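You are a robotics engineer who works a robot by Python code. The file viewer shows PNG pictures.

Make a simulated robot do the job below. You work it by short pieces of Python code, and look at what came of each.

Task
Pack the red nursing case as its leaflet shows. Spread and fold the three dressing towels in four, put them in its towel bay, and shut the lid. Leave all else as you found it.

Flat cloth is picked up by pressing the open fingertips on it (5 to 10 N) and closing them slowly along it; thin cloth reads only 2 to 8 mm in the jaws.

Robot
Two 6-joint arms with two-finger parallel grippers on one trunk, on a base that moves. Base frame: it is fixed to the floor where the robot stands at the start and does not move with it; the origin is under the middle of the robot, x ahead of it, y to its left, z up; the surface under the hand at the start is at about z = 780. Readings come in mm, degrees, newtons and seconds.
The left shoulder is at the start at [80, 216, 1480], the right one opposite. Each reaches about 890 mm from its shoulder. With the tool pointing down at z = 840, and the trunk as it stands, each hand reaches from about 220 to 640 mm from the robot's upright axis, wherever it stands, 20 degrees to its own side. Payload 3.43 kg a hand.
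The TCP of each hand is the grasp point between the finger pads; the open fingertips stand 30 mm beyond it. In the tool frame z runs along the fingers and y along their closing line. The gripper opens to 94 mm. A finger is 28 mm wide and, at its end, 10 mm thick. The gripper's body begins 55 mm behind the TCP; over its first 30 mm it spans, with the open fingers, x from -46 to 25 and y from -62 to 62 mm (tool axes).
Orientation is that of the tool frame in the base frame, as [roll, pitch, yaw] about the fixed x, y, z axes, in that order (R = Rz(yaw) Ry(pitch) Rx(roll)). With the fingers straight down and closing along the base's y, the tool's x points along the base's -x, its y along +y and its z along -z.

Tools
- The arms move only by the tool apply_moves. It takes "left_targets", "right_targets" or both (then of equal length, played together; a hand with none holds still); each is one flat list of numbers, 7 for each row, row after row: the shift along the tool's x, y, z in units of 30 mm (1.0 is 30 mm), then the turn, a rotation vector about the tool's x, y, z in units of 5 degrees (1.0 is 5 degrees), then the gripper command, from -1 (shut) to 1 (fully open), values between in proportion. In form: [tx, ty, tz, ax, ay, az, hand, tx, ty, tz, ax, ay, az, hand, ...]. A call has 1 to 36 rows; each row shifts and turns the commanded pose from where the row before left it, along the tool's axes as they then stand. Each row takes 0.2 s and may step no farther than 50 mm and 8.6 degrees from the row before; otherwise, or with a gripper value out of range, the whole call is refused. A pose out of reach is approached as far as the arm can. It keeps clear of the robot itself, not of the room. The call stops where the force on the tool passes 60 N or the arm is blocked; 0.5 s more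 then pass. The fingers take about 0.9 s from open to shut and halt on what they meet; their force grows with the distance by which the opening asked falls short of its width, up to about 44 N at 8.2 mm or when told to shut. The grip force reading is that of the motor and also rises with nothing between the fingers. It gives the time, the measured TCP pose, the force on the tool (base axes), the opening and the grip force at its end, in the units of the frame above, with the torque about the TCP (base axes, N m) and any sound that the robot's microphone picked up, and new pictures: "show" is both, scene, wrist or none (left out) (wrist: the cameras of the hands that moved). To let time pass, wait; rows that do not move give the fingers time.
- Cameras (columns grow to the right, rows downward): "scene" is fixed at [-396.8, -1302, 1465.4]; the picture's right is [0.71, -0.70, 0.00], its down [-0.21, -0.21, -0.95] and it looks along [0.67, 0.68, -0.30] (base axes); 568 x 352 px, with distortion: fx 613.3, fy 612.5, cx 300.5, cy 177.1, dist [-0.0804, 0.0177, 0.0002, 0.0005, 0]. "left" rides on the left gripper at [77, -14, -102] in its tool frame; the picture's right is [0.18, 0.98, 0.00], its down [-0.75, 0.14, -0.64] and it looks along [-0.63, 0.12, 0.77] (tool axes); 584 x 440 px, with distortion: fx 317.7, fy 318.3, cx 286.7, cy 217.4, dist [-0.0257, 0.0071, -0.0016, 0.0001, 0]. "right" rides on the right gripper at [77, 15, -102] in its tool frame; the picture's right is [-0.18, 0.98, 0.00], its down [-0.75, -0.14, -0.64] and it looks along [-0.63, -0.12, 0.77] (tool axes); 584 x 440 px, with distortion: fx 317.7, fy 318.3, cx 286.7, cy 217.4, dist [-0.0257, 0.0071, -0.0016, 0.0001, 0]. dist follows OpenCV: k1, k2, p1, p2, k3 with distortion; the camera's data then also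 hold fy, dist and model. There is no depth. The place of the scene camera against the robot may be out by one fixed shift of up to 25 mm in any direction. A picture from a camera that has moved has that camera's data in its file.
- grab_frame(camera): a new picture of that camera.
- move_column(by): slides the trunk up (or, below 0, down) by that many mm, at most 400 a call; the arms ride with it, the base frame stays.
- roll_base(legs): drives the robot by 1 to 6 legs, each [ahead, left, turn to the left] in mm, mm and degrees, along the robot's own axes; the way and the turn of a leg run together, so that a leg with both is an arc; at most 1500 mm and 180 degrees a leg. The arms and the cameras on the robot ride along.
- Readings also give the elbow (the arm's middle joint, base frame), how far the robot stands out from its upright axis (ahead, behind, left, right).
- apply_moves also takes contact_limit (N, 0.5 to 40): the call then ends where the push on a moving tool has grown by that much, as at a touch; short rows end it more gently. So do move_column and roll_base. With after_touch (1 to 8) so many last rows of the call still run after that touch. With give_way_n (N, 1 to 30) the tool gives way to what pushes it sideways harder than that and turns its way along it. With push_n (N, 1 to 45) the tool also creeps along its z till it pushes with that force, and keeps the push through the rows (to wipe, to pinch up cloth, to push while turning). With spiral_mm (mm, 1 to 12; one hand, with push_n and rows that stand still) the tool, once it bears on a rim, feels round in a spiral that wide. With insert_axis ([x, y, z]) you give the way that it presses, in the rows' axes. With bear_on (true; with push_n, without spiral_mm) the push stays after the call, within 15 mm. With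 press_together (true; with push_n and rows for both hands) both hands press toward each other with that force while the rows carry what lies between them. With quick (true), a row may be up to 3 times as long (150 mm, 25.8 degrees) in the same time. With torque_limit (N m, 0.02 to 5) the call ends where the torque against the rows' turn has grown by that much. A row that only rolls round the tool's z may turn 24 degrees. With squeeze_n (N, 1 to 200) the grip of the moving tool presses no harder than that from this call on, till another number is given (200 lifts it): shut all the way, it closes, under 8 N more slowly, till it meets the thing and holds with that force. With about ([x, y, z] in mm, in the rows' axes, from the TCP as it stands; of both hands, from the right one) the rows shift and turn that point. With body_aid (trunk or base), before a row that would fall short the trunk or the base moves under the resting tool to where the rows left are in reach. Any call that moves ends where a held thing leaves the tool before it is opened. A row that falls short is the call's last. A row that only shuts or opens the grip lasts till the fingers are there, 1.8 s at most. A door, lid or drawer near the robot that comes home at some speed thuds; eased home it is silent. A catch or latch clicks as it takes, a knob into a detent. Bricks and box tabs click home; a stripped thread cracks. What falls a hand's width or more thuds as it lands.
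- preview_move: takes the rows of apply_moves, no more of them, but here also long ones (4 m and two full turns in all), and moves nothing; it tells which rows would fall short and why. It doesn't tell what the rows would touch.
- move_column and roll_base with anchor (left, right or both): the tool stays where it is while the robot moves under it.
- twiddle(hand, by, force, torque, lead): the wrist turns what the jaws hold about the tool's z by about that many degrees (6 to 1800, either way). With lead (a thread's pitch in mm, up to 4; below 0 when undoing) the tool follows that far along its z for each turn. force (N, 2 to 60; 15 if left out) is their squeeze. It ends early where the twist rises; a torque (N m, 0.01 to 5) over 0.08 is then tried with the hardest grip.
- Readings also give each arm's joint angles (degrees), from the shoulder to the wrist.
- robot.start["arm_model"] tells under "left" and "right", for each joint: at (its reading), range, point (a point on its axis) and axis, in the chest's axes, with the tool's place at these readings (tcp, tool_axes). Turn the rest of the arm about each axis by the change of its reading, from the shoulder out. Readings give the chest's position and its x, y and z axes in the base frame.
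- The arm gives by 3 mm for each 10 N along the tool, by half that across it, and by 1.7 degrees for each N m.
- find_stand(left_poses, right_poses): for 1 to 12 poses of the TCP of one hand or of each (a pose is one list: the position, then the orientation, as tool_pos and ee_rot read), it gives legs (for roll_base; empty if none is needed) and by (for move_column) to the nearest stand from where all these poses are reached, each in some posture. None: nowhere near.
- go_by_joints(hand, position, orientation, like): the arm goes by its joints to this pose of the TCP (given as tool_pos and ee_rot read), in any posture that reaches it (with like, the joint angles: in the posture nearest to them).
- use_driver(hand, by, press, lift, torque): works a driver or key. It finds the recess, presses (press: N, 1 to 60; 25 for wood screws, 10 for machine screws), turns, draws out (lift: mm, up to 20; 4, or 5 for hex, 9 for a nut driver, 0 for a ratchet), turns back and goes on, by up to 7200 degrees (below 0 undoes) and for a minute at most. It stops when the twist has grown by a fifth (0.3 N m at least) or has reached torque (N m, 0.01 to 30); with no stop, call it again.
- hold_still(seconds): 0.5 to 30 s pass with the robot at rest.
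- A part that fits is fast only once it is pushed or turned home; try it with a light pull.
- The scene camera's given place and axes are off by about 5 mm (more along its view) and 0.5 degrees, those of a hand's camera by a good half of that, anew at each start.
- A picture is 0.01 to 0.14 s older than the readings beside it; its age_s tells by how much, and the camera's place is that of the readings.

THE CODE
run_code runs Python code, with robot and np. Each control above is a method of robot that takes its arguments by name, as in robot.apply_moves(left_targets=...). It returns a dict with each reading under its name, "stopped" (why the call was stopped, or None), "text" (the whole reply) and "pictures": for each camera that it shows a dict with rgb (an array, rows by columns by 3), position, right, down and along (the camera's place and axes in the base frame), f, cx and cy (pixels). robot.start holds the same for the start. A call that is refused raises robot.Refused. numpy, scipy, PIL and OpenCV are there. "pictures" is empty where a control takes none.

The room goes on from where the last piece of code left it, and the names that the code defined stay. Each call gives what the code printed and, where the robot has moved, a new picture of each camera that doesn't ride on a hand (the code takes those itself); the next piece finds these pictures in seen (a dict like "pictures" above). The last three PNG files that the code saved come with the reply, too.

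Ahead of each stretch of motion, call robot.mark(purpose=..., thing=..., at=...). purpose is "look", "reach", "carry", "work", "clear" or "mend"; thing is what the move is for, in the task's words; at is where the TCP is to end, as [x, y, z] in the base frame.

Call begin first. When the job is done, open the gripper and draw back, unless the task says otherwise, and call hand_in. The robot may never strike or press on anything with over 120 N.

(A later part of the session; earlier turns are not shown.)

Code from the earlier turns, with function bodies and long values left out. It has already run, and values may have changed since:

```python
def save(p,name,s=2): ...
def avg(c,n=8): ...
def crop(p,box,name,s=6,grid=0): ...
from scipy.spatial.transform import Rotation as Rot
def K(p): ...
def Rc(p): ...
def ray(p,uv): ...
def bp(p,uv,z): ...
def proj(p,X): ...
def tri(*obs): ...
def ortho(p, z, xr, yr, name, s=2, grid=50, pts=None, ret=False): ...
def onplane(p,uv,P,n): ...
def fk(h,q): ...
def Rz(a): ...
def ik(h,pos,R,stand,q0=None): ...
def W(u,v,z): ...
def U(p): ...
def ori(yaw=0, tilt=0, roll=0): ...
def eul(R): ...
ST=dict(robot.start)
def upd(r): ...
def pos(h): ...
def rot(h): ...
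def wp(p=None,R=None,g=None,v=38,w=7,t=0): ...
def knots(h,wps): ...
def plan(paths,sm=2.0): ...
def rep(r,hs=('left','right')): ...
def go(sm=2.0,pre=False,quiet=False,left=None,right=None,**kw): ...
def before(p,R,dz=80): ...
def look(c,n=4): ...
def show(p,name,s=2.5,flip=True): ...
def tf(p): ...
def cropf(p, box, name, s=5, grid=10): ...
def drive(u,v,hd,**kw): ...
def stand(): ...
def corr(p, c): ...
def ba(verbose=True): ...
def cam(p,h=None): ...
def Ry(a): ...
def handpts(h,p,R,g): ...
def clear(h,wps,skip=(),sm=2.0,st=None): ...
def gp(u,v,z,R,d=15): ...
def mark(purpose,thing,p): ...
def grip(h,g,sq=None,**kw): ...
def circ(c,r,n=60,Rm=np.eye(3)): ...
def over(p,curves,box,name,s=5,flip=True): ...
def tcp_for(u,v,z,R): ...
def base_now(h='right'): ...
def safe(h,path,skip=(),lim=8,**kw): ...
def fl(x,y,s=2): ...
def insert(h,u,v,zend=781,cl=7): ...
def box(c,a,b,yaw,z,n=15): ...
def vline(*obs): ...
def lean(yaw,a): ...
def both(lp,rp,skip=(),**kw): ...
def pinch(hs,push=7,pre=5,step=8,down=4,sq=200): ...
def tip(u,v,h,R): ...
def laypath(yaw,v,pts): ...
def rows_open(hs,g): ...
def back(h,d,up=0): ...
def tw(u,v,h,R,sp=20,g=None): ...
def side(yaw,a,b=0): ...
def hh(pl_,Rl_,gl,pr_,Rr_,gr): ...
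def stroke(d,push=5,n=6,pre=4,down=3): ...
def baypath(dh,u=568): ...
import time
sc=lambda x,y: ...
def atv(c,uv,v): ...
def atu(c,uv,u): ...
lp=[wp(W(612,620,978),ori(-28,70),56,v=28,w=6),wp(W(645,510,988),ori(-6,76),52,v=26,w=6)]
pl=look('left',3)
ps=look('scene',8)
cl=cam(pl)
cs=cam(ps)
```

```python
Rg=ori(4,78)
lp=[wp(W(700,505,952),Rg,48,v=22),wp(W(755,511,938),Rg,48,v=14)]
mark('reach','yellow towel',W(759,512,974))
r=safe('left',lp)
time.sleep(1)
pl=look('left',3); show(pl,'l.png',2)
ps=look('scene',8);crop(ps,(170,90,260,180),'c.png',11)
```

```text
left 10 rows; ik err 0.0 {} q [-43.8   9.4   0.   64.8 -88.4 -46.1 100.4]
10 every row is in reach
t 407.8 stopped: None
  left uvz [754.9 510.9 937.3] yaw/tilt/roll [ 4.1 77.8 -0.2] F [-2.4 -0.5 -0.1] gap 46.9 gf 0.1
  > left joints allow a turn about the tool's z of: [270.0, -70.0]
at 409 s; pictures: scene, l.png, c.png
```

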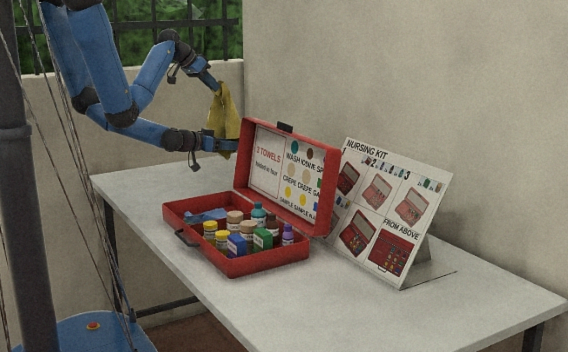

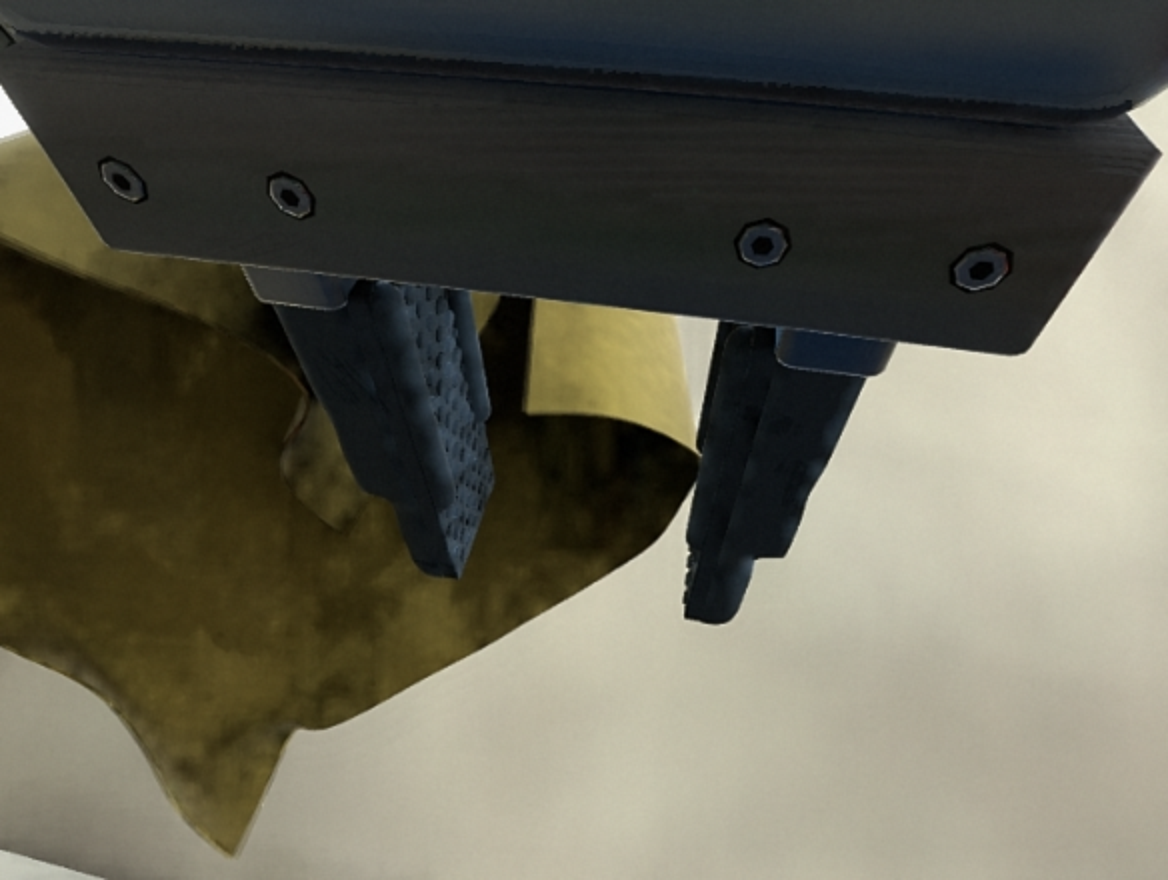

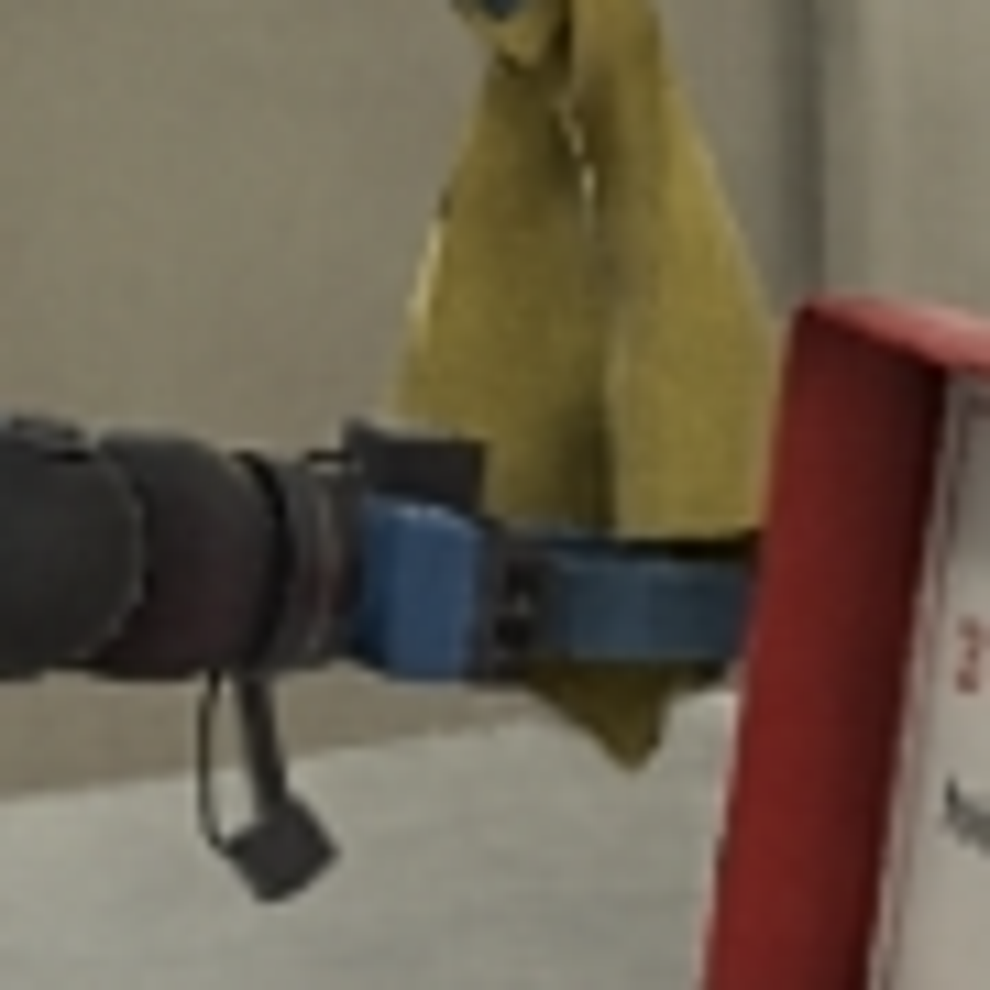

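```python
cl=cam(pl);cs=cam(ps)
c2=tri((cl,fl(526,413)),(cs,(170+620/11-.5,90+540/11-.5)));print(c2)
print((W(*c2[0])-pos('left'))@rot('left'))
r=go(left=[wp(W(759,513,972),Rg,48,v=9)])
pl=look('left',2); show(pl,'l0.png',1.5)
r=grip('left',0,200)
pl=look('left',3); show(pl,'l.png',2)
ps=look('scene',8);crop(ps,(170,90,260,180),'c.png',11)
```

```text
(array([762.7, 526.2, 952.1]), [0.4755602723407348, 0.4755602723408191])
[-16.3  14.7   5.5]
t 410.7 stopped: None
  left uvz [758.5 512.5 971.5] yaw/tilt/roll [ 2.9 77.9  1.5] F [-3.8 -1.5  0.9] gap 46.9 gf 0.1
  > left joints allow a turn about the tool's z of: [260.0, -80.0]
t 413.4 stopped: None
  left uvz [759.2 512.7 971.5] yaw/tilt/roll [ 2.8 77.9  1.6] F [-3.3 -1.9  0.7] gap 1.9 gf 43.5
  > left joints allow a turn about the tool's z of: [260.0, -80.0]
at 414 s; pictures: scene, l0.png, l.png, c.png
```

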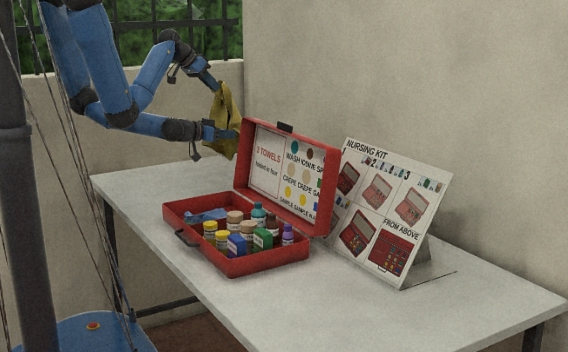

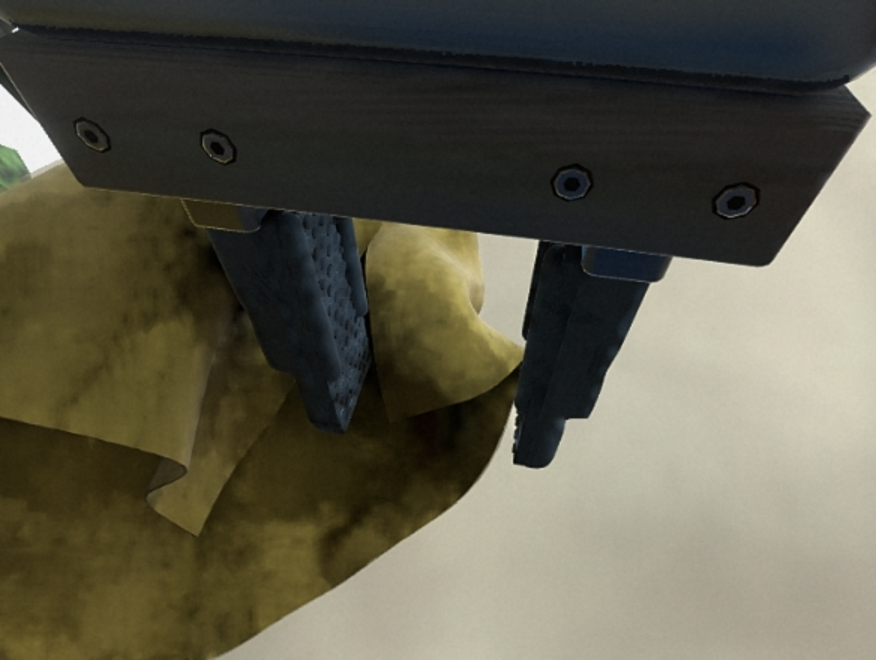

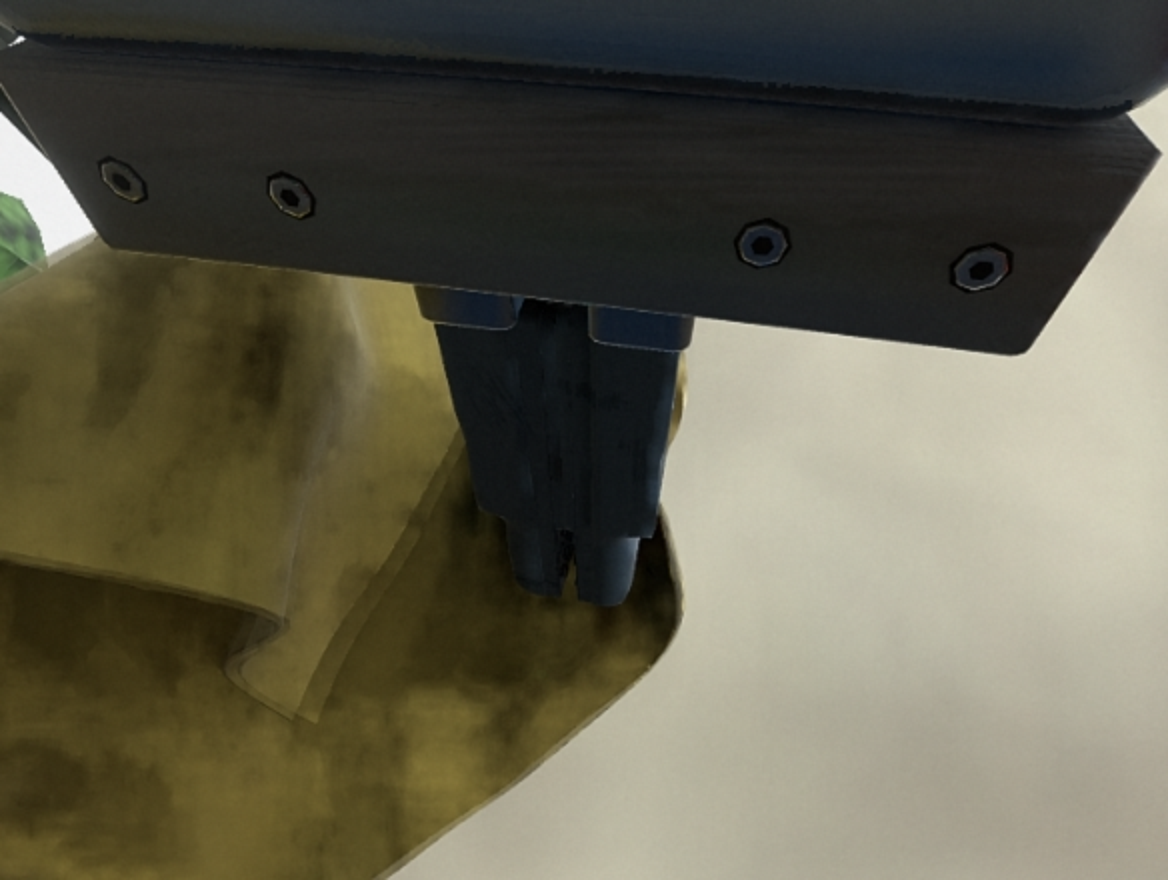

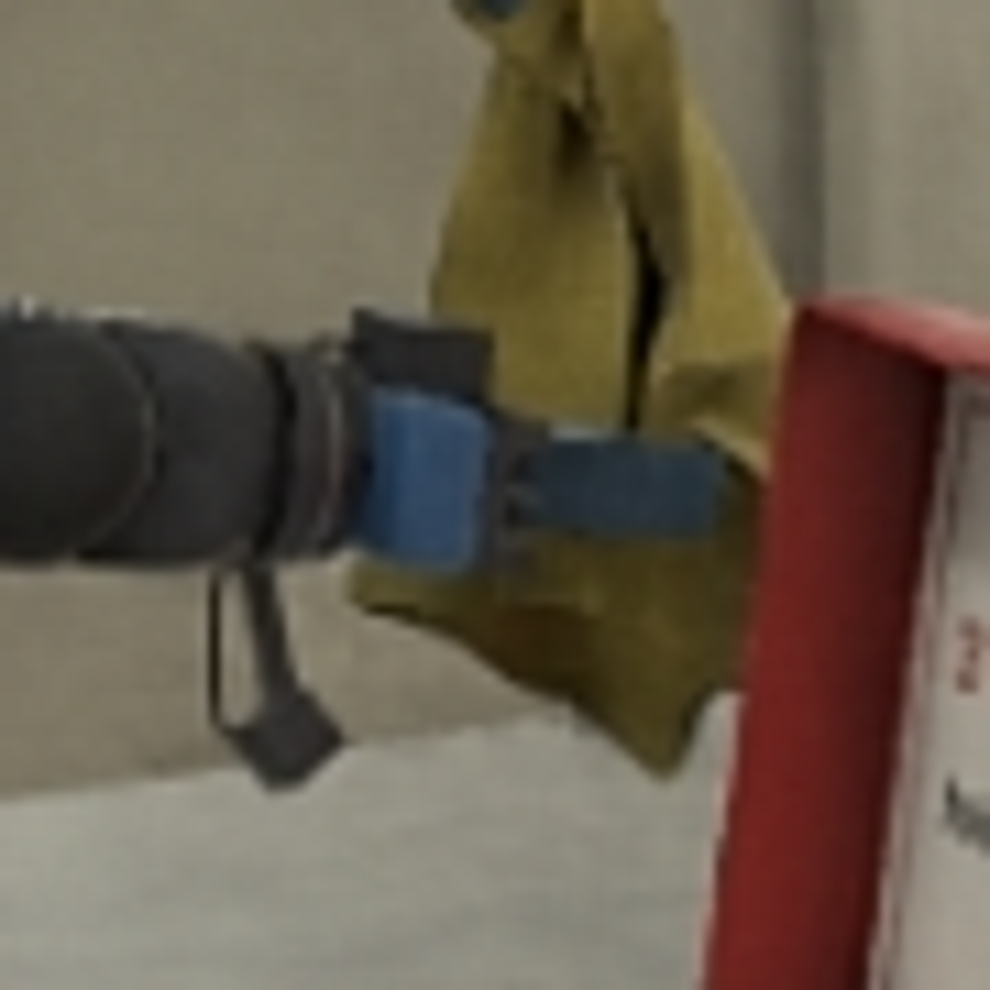

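```python
def tz(u,v,z,R,sp=20,w=7,t=0): return wp(W(u,v,z)-30*R[:,2],R,0,v=sp,w=w,t=t)
lp=[tz(715,505,985,lean(-3,66),16,t=6),tz(672,540,1025,lean(-22,46),16,t=7),tz(700,610,1050,lean(-55,32),20,t=7),tz(790,635,1065,lean(-90,24),20,t=7)]
rp=[tz(795,550,1110,lean(-32,38),16,t=6),tz(830,530,1085,lean(-75,30),16,t=7),tz(822,482,1068,lean(-115,26),20,t=7),tz(790,448,1065,lean(-146,24),20,t=7)]
def trace(lp,rp):
    rows=plan({'left':lp,'right':rp},2.0);P={h:pos(h) for h in rows};R={h:rot(h) for h in rows};o=[]
    for i in range(len(rows['left'])):
        for h in rows:
            rw=rows[h][i];P[h]=P[h]+R[h]@rw[:3]*30;R[h]=R[h]@Rot.from_rotvec(np.radians(rw[3:6]*5)).as_matrix()
        o.append((round(np.linalg.norm(P['left']+30*R['left'][:,2]-P['right']-30*R['right'][:,2])),hh(P['left'],R['left'],0,P['right'],R['right'],0)[0]))
    print(o)
trace(lp,rp);clear('left',lp);clear('right',rp);t=go(left=lp,right=rp,pre=True)
```

```text
[(166, 89), (160, 89), (153, 88), (149, 82), (148, 81), (149, 85), (152, 90), (152, 87), (151, 80), (150, 75), (152, 72), (155, 72), (160, 71), (165, 71), (166, 69), (163, 64), (161, 60), (160, 57), (162, 57), (166, 57), (172, 58), (174, 56), (172, 50), (169, 44), (168, 42), (170, 42), (174, 45), (180, 51), (185, 56), (187, 59)]
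left 29 rows; ik err 0.0 {} q [ -17.6   20.6    0.   104.4   -7.1 -101.9  -75.7]
right 30 rows; ik err 0.0 {} q [ -14.7   19.5    0.   106.1   -6.2 -102.3  158.5]
30 left hand would fall short: row 9, 10, 11 (row 9: the arm would meet the other arm; short by 7.0 mm and 3.0 degrees; another posture of the arm reaches the last pose; with body_aid the robot looks for a place from which the rows are in reach)
at 414 s; pictures: scene
```

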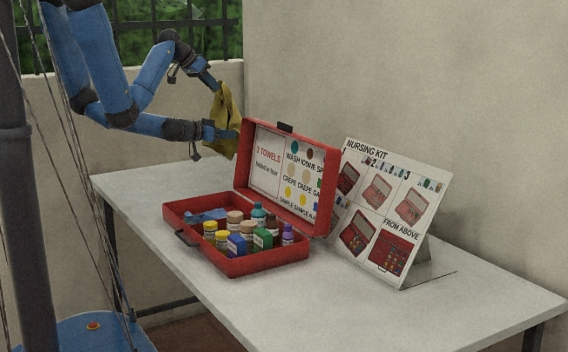

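```python
lp=[tz(712,512,975,lean(-4,72),16,t=6),tz(680,575,1005,lean(-26,58),16,t=7),tz(712,630,1045,lean(-58,36),20,t=7),tz(790,642,1065,lean(-90,24),20,t=7)]
rp=[tz(795,555,1110,lean(-32,38),16,t=6),tz(828,535,1088,lean(-75,30),16,t=7),tz(822,485,1070,lean(-115,26),20,t=7),tz(790,450,1065,lean(-146,24),20,t=7)]
trace(lp,rp)
mark('work','yellow towel',lp[-1]['p'])
r=both(lp,rp)
if r:
    time.sleep(1.5)
    pr=look('right',3); show(pr,'r.png',2)
    pl=look('left',3); show(pl,'l.png',2)
    ps=look('scene',8);crop(ps,(130,50,290,210),'c.png',6)
```

```text
[(166, 90), (161, 92), (156, 95), (154, 93), (154, 97), (157, 104), (161, 109), (161, 108), (159, 103), (158, 99), (159, 97), (161, 97), (165, 98), (170, 101), (171, 98), (169, 90), (167, 83), (167, 79), (169, 75), (173, 71), (178, 69), (181, 66), (179, 60), (177, 55), (177, 52), (178, 52), (181, 53), (186, 58), (190, 62), (192, 63)]
left 29 rows; ik err 0.0 {} q [ -16.7   20.3    0.   104.8   -6.7 -101.9  -76.4]
right 30 rows; ik err 0.0 {} q [ -14.9   19.6    0.   106.    -6.3 -102.3  158.7]
30 every row is in reach
t 420.8 stopped: None
  left uvz [ 778.1  642.5 1092.8] yaw/tilt/roll [-90.    0.2  24.2] F [-1.  -0.2 -0.8] gap 2.0 gf 43.9
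  right uvz [ 777.3  449.8 1092.4] yaw/tilt/roll [-143.6  -19.9   14. ] F [1.5 0.8 0.4] gap 2.0 gf 34.5
  > left joints allow a turn about the tool's z of: [90.0, -240.0]
  > right joints allow a turn about the tool's z of: [10.0, -330.0]
at 422 s; pictures: scene, r.png, l.png, c.png
```

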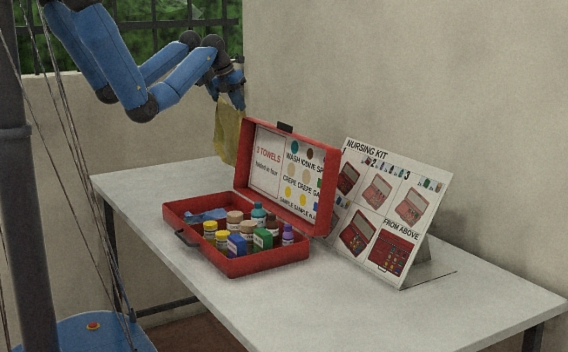

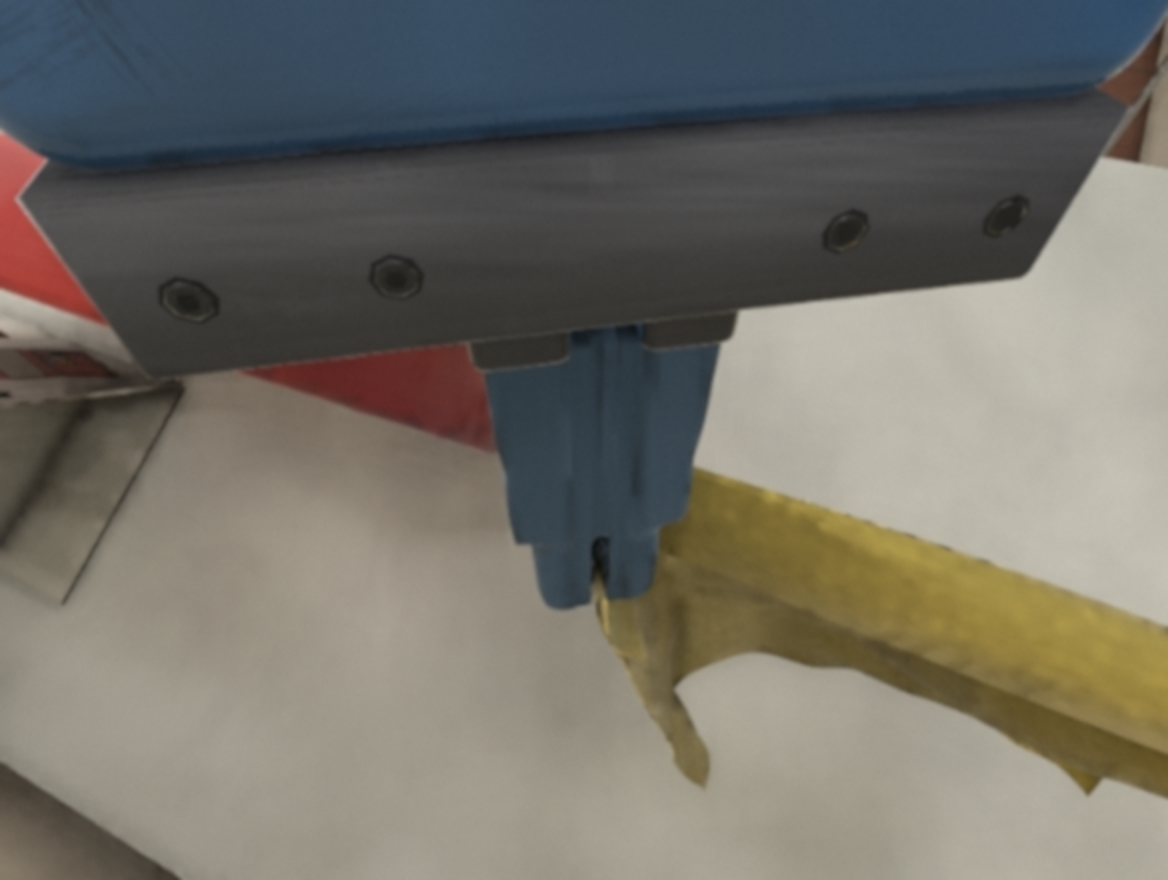

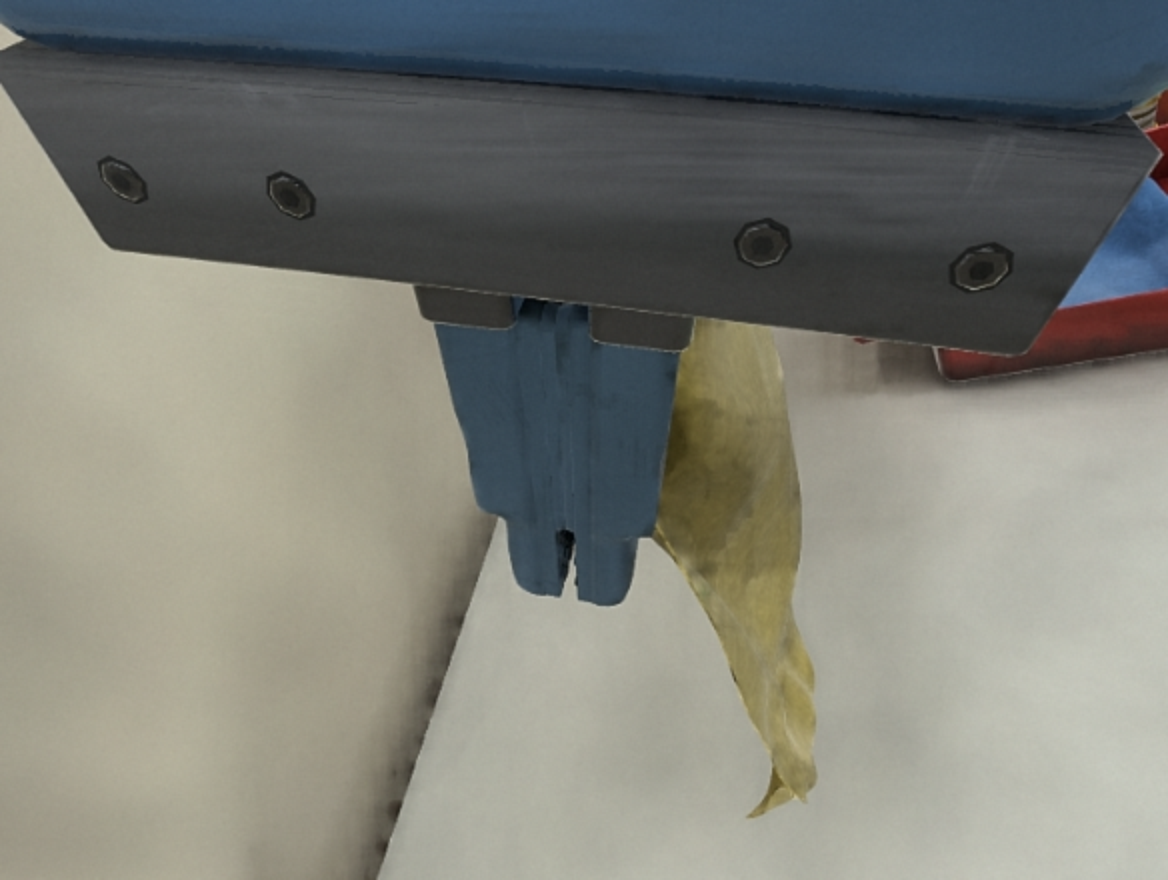

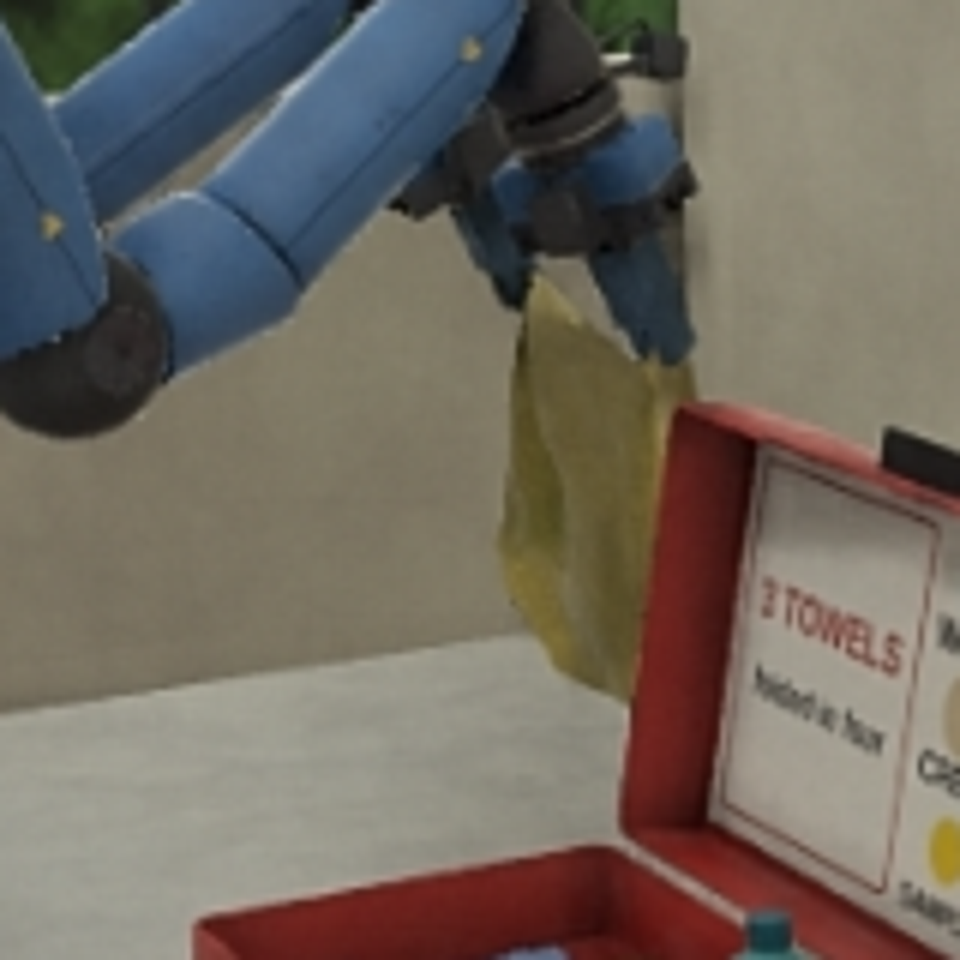

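```python
cl=cam(pl);cr=cam(pr)
print(tri((cl,fl(748,818)),(cr,fl(1088,795))))
pts=[(835,272,22,20),(828,232,18,16),(745,165,11,30),(650,80,6,32),(580,26,4,24),(548,11,4,14)]
lp=laypath(-90,682,pts);rp=laypath(-143,483,pts)
trace(lp,rp)
mark('work','yellow towel',rp[-1]['p'])
r=both(lp,rp)
if r:
    pr=look('right',6); show(pr,'r.png',2)
    pl=look('left',6); show(pl,'l.png',2)
    crop(look('scene',8),(110,100,290,240),'c.png',6)
```

```text
(array([797.1, 654.6, 882.6]), [2.0611133721202024, 2.061113372120443])
[(193, 65), (195, 67), (197, 69), (198, 71), (199, 72), (199, 72), (199, 72), (199, 72), (199, 72), (199, 72), (199, 72), (199, 72), (199, 72), (199, 72), (199, 72), (199, 72), (199, 72), (199, 72), (199, 72), (199, 72), (199, 72), (199, 72)]
left 22 rows; ik err 0.0 {} q [-18.3 -12.    0.   96.9  -1.2 -81.1 -72. ]
right 21 rows; ik err 2.6 {} q [-28.9  -8.4   0.   93.6  -1.5 -81.8 172. ]
22 every row is in reach
t 426.7 stopped: None
  left uvz [546.3 681.6 821.9] yaw/tilt/roll [-90.3  -0.1   4. ] F [-0.  -3.2 -0.5] gap 2.0 gf 43.8
  right uvz [547.8 483.4 823. ] yaw/tilt/roll [-143.    -3.7    2.1] F [0.8 5.5 0. ] gap 2.0 gf 34.6
  > left joints allow a turn about the tool's z of: [100.0, -240.0]
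  > right joints allow a turn about the tool's z of: [0.0, -340.0]
at 427 s; pictures: scene, r.png, l.png, c.png
```

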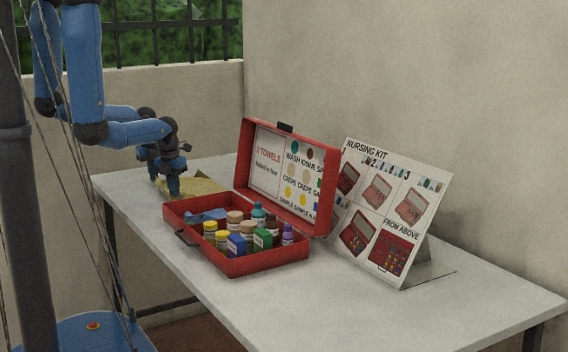

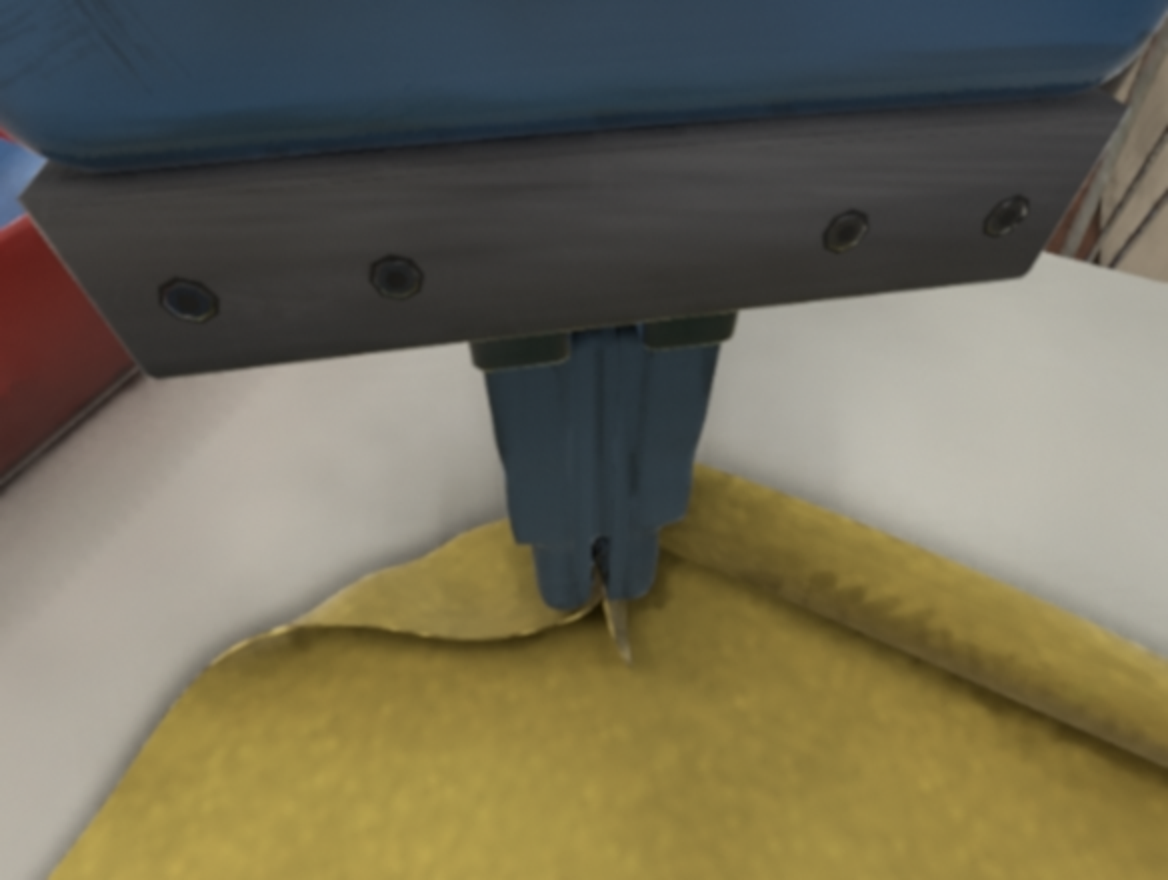

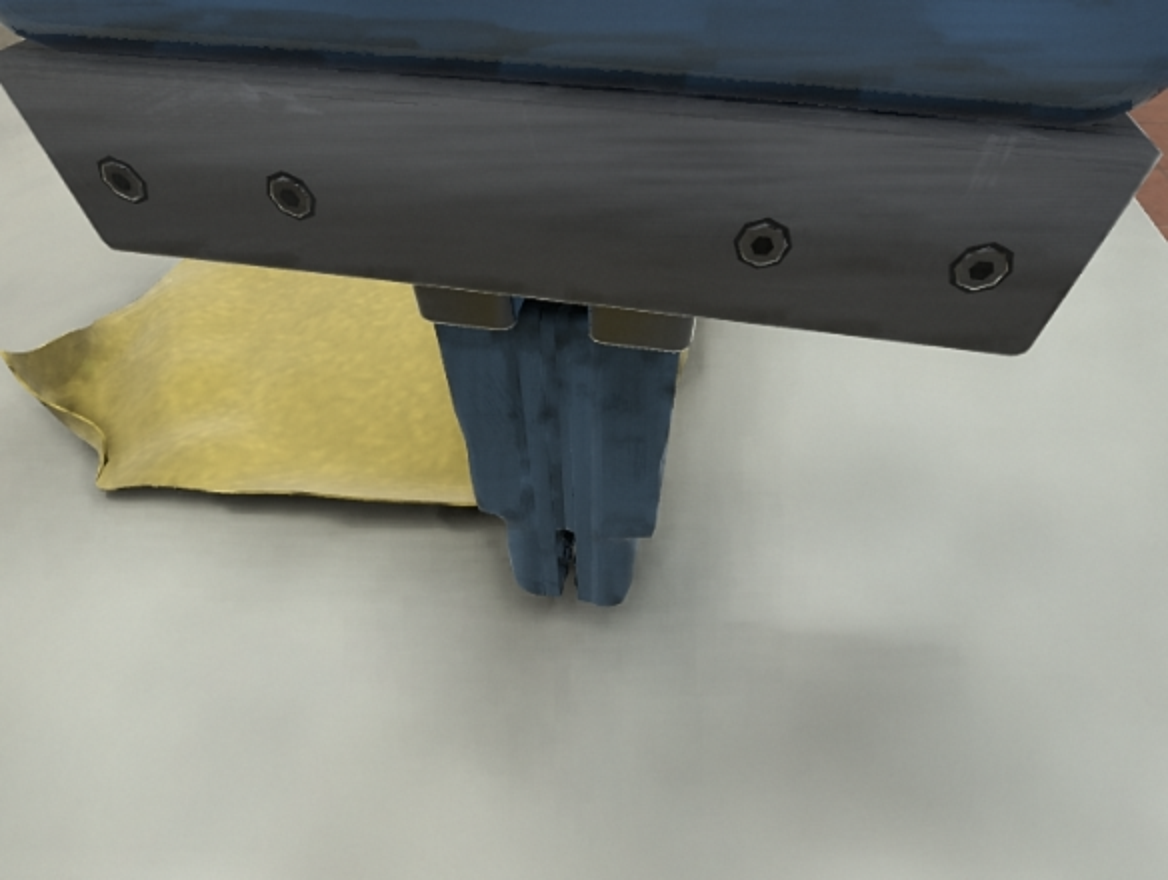

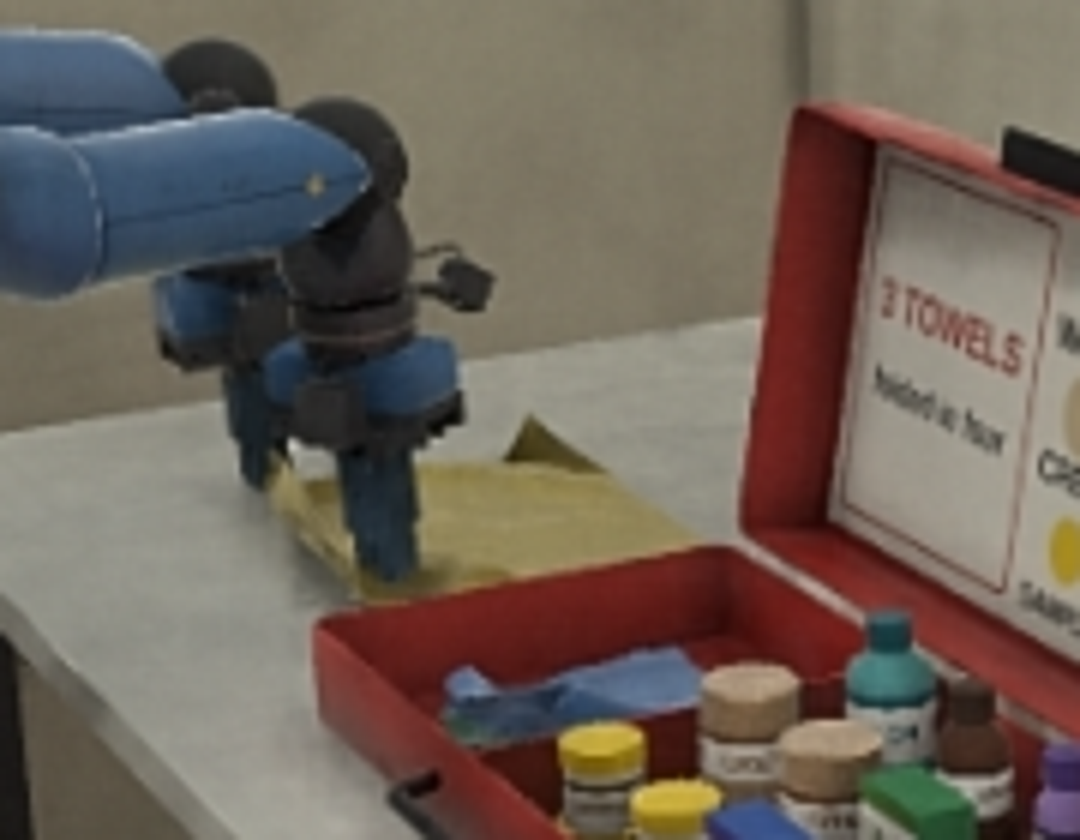

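```python
mark('clear','yellow towel',W(650,470,985))
Rr_=rot('right');Rl_=rot('left')
rp=[wp(pos('right')+[0,0,2],g=24,v=3,t=4),wp(W(535,440,826),lean(-138,2),24,v=12),wp(W(530,430,880),lean(-110,4),40,v=20,w=8),wp(W(600,450,960),lean(-20,10),56,v=26,w=8.4),wp(W(640,460,975),lean(40,12),60,v=26,w=8.4)]
lp=[wp(pos('left'),g=0,t=6),wp(pos('left')+[0,0,1],g=22,v=3,t=3),wp(W(512,686,822),g=22,v=12),wp(W(515,700,880),lean(-85,6),40,v=20),wp(W(640,700,975),lean(-70,12),60,v=20)]
r=both(lp,rp)
if r:
    pr=look('right',6);pl=look('left',6);cl=cam(pl);cr=cam(pr)
    ortho(cr,783,(460,840),(380,760),'o1.png',2.6,20)
    ortho(cl,783,(460,840),(380,760),'o2.png',2.6,20)
    crop(look('scene',8),(110,100,290,240),'c.png',6)
```

```text
left 25 rows; ik err 0.0 {} q [ -11.8   -1.9    0.   113.9   -2.4 -100.3  -59.2]
right 32 rows; ik err 209.8 {} q [-27.3   0.1   0.  110.8 164.  100.3 164.3]
34 right hand would fall short: row 29, 30, 31, 32, 33, 34 (row 29: joint 6 at its end (1 is at the shoulder); short by 2.0 mm and 15.0 degrees; another posture of the arm reaches the last pose; with body_aid the robot looks for a place from which the rows are in reach)
NOT RUN
at 427 s; pictures: scene
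```

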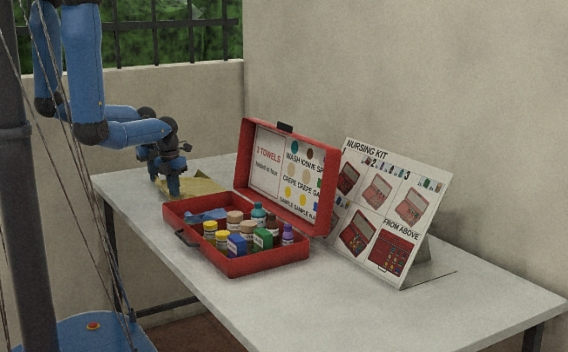

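```python
rp=[wp(pos('right')+[0,0,2],lean(-139,3),24,v=3,t=4),wp(W(535,440,826),lean(-130,2),24,v=12),wp(W(535,440,880),lean(-110,4),40,v=20),wp(W(630,490,975),lean(-85,12),60,v=24)]
lp=[wp(pos('left'),g=0,t=6),wp(pos('left')+[0,0,1],g=22,v=3,t=3),wp(W(512,686,822),g=22,v=12),wp(W(515,700,880),lean(-85,6),40,v=22),wp(W(640,715,975),lean(-75,12),60,v=28)]
mark('clear','yellow towel',W(630,490,975))
trace(lp,rp)
r=both(lp,rp)
if r:
    pr=look('right',6);pl=look('left',6);cl=cam(pl);cr=cam(pr)
    ortho(cr,783,(460,840),(380,760),'o1.png',2.6,20)
    ortho(cl,783,(460,840),(380,760),'o2.png',2.6,20)
    crop(look('scene',8),(110,100,290,240),'c.png',6)
```

```text
[(198, 72), (198, 72), (198, 72), (198, 72), (198, 72), (200, 75), (207, 83), (216, 93), (225, 104), (234, 111), (241, 115), (245, 116), (249, 116), (253, 115), (254, 112), (252, 108), (248, 100), (243, 89), (238, 79), (233, 71), (229, 66), (226, 63), (225, 63)]
left 23 rows; ik err 0.0 {} q [  -9.3   -2.3    0.   114.4   -1.9 -100.2  -66.6]
right 19 rows; ik err 1.2 {} q [ -25.9    0.7    0.   111.1   -5.4 -100.9  109.8]
23 every row is in reach
t 431.6 stopped: None
  left uvz [638.7 717.2 975.2] yaw/tilt/roll [-75.4   3.1  11.2] F [ 1.   1.6 -1.5] gap 59.8 gf 0.0
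  right uvz [628.9 491.9 974. ] yaw/tilt/roll [-85.5   1.8  11.5] F [-0.4 -0.2 -2. ] gap 59.0 gf 0.2
  > left joints allow a turn about the tool's z of: [100.0, -240.0]
  > right joints allow a turn about the tool's z of: [60.0, -280.0]
at 432 s; pictures: scene, o1.png, o2.png, c.png
```

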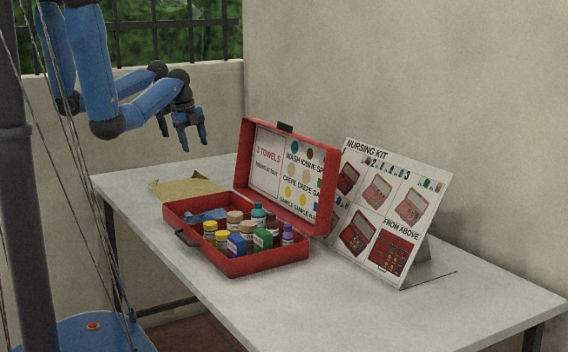

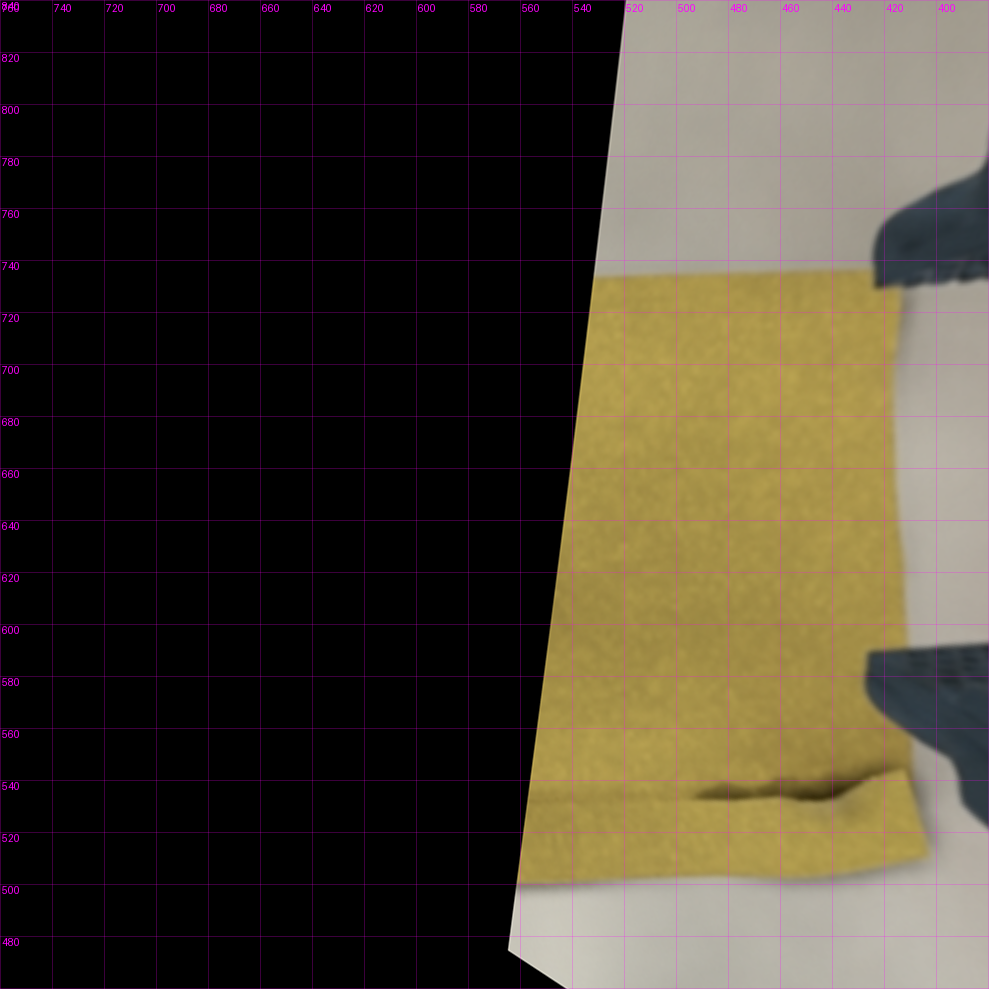

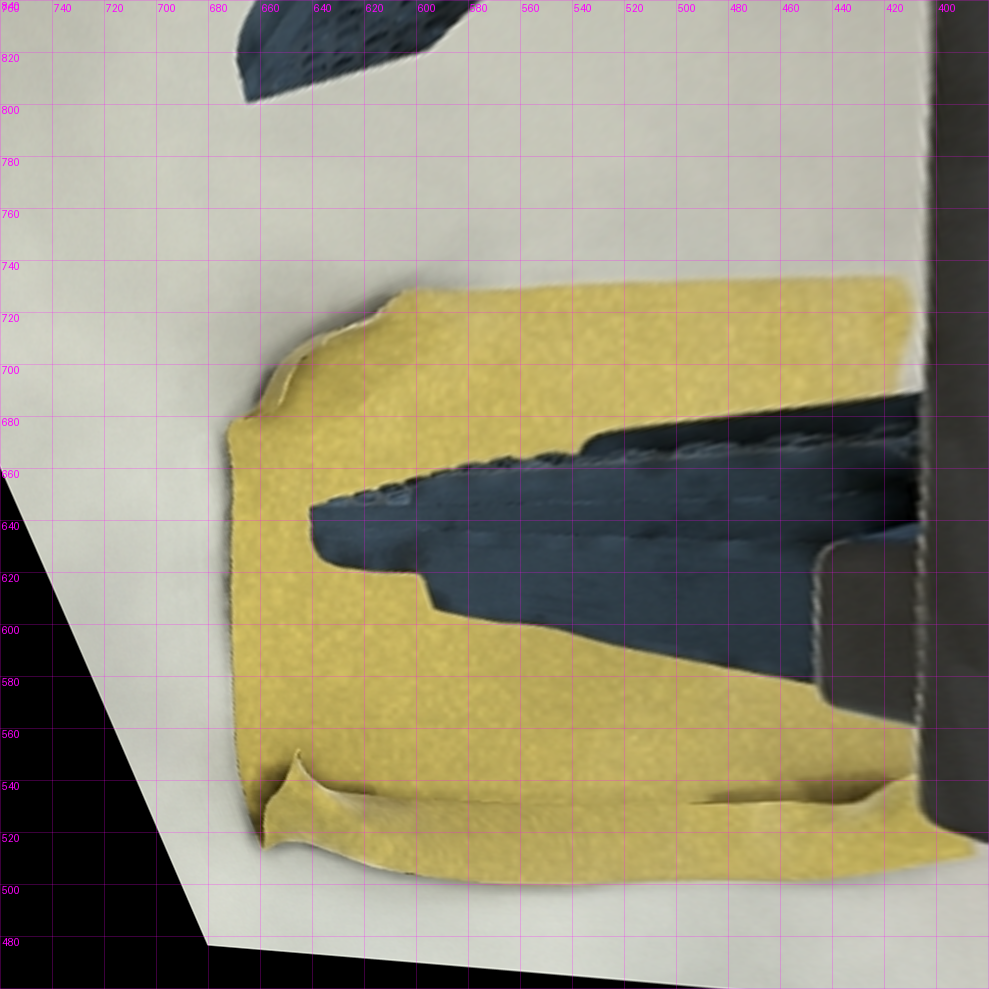

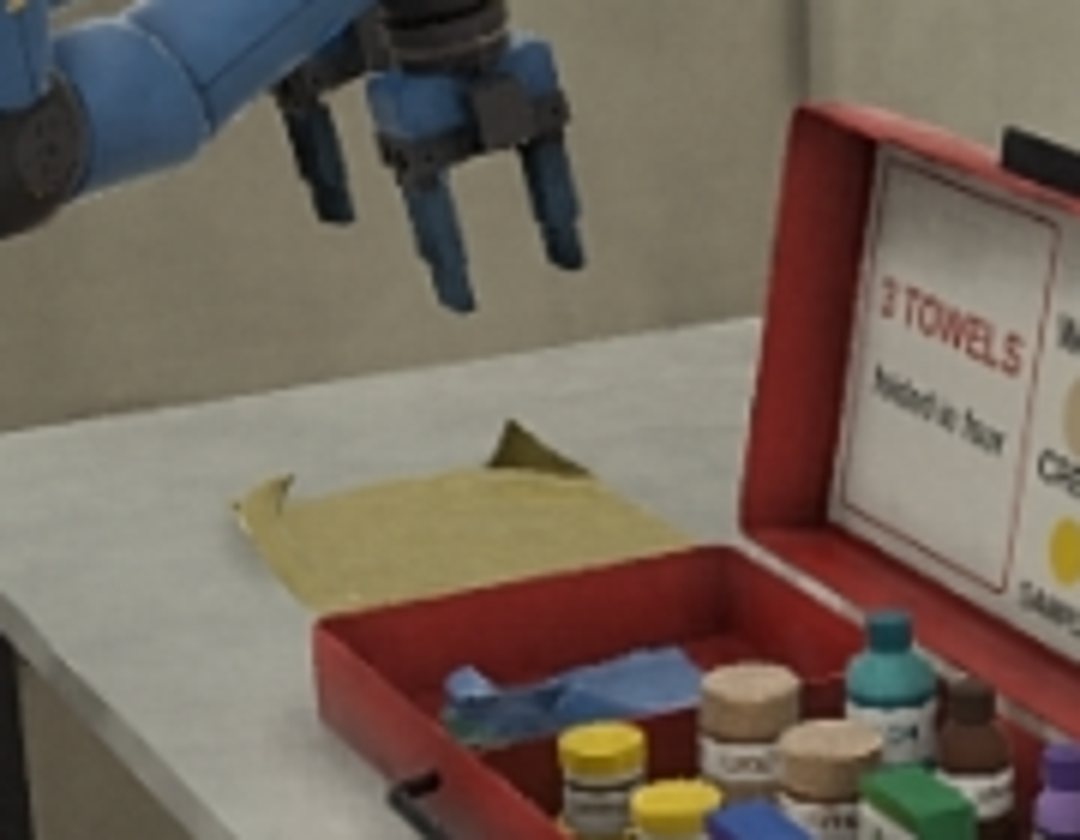

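```python
ps=look('scene',8);cs=cam(ps);sc=lambda x,y:(110+x/6-.5,100+y/6-.5)
def px(c,u,v,z=783): return proj(c,np.array([[u,v,z]]))[0] if np.ndim(proj(c,np.array([[u,v,z]])))>1 else proj(c,np.array([u,v,z]))
print(tri((cl,px(cl,552,645)),(cs,sc(292,476))))
print(tri((cl,px(cl,541,407)),(cr,px(cr,545,413))))
print(tri((cl,px(cl,703,643)),(cs,sc(512,420))))
lp=[wp(W(592,650,880),ori(-90),14,v=30),wp(W(584,642,817),ori(-90),14,v=16)]
rp=[wp(W(585,440,880),ori(-90),14,v=30),wp(W(578,430,817),ori(-90),14,v=16)]
trace(lp,rp)
mark('work','yellow towel',W(538,430,812))
r=both(lp,rp)
if r:
    pr=look('right',6); show(pr,'r.png',1.5)
    pl=look('left',6); show(pl,'l.png',1.5)
```

```text
(array([553.4, 656.3, 804.8]), [1.17493328752473, 1.1749332875248646])
(array([544. , 415.3, 788.3]), [2.2501396677719723, 2.250139667772024])
(array([691.8, 658.4, 815.5]), [2.6452922245434136, 2.6452922245434993])
[(225, 61), (222, 58), (219, 55), (215, 52), (212, 49), (211, 47), (211, 47), (211, 48), (212, 48), (212, 49), (212, 49)]
left 11 rows; ik err 0.0 {} q [-22.   -2.    0.   86.2   0.  -84.3 -68.4]
right 10 rows; ik err 0.0 {} q [-17.   -4.8   0.   89.2   0.  -84.4 107.4]
11 every row is in reach
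t 434.4 stopped: None
  left uvz [586.  641.1 816.8] yaw/tilt/roll [-89.8  -0.2   0.4] F [0.5 1.3 0.4] gap 14.8 gf 0.0
  right uvz [578.7 429.5 816.7] yaw/tilt/roll [-89.5  -0.1   0.4] F [ 0.7 -0.3  1.9] gap 15.3 gf 0.0
  > left joints allow a turn about the tool's z of: [100.0, -240.0]
  > right joints allow a turn about the tool's z of: [60.0, -280.0]
at 434 s; pictures: scene, r.png, l.png
```

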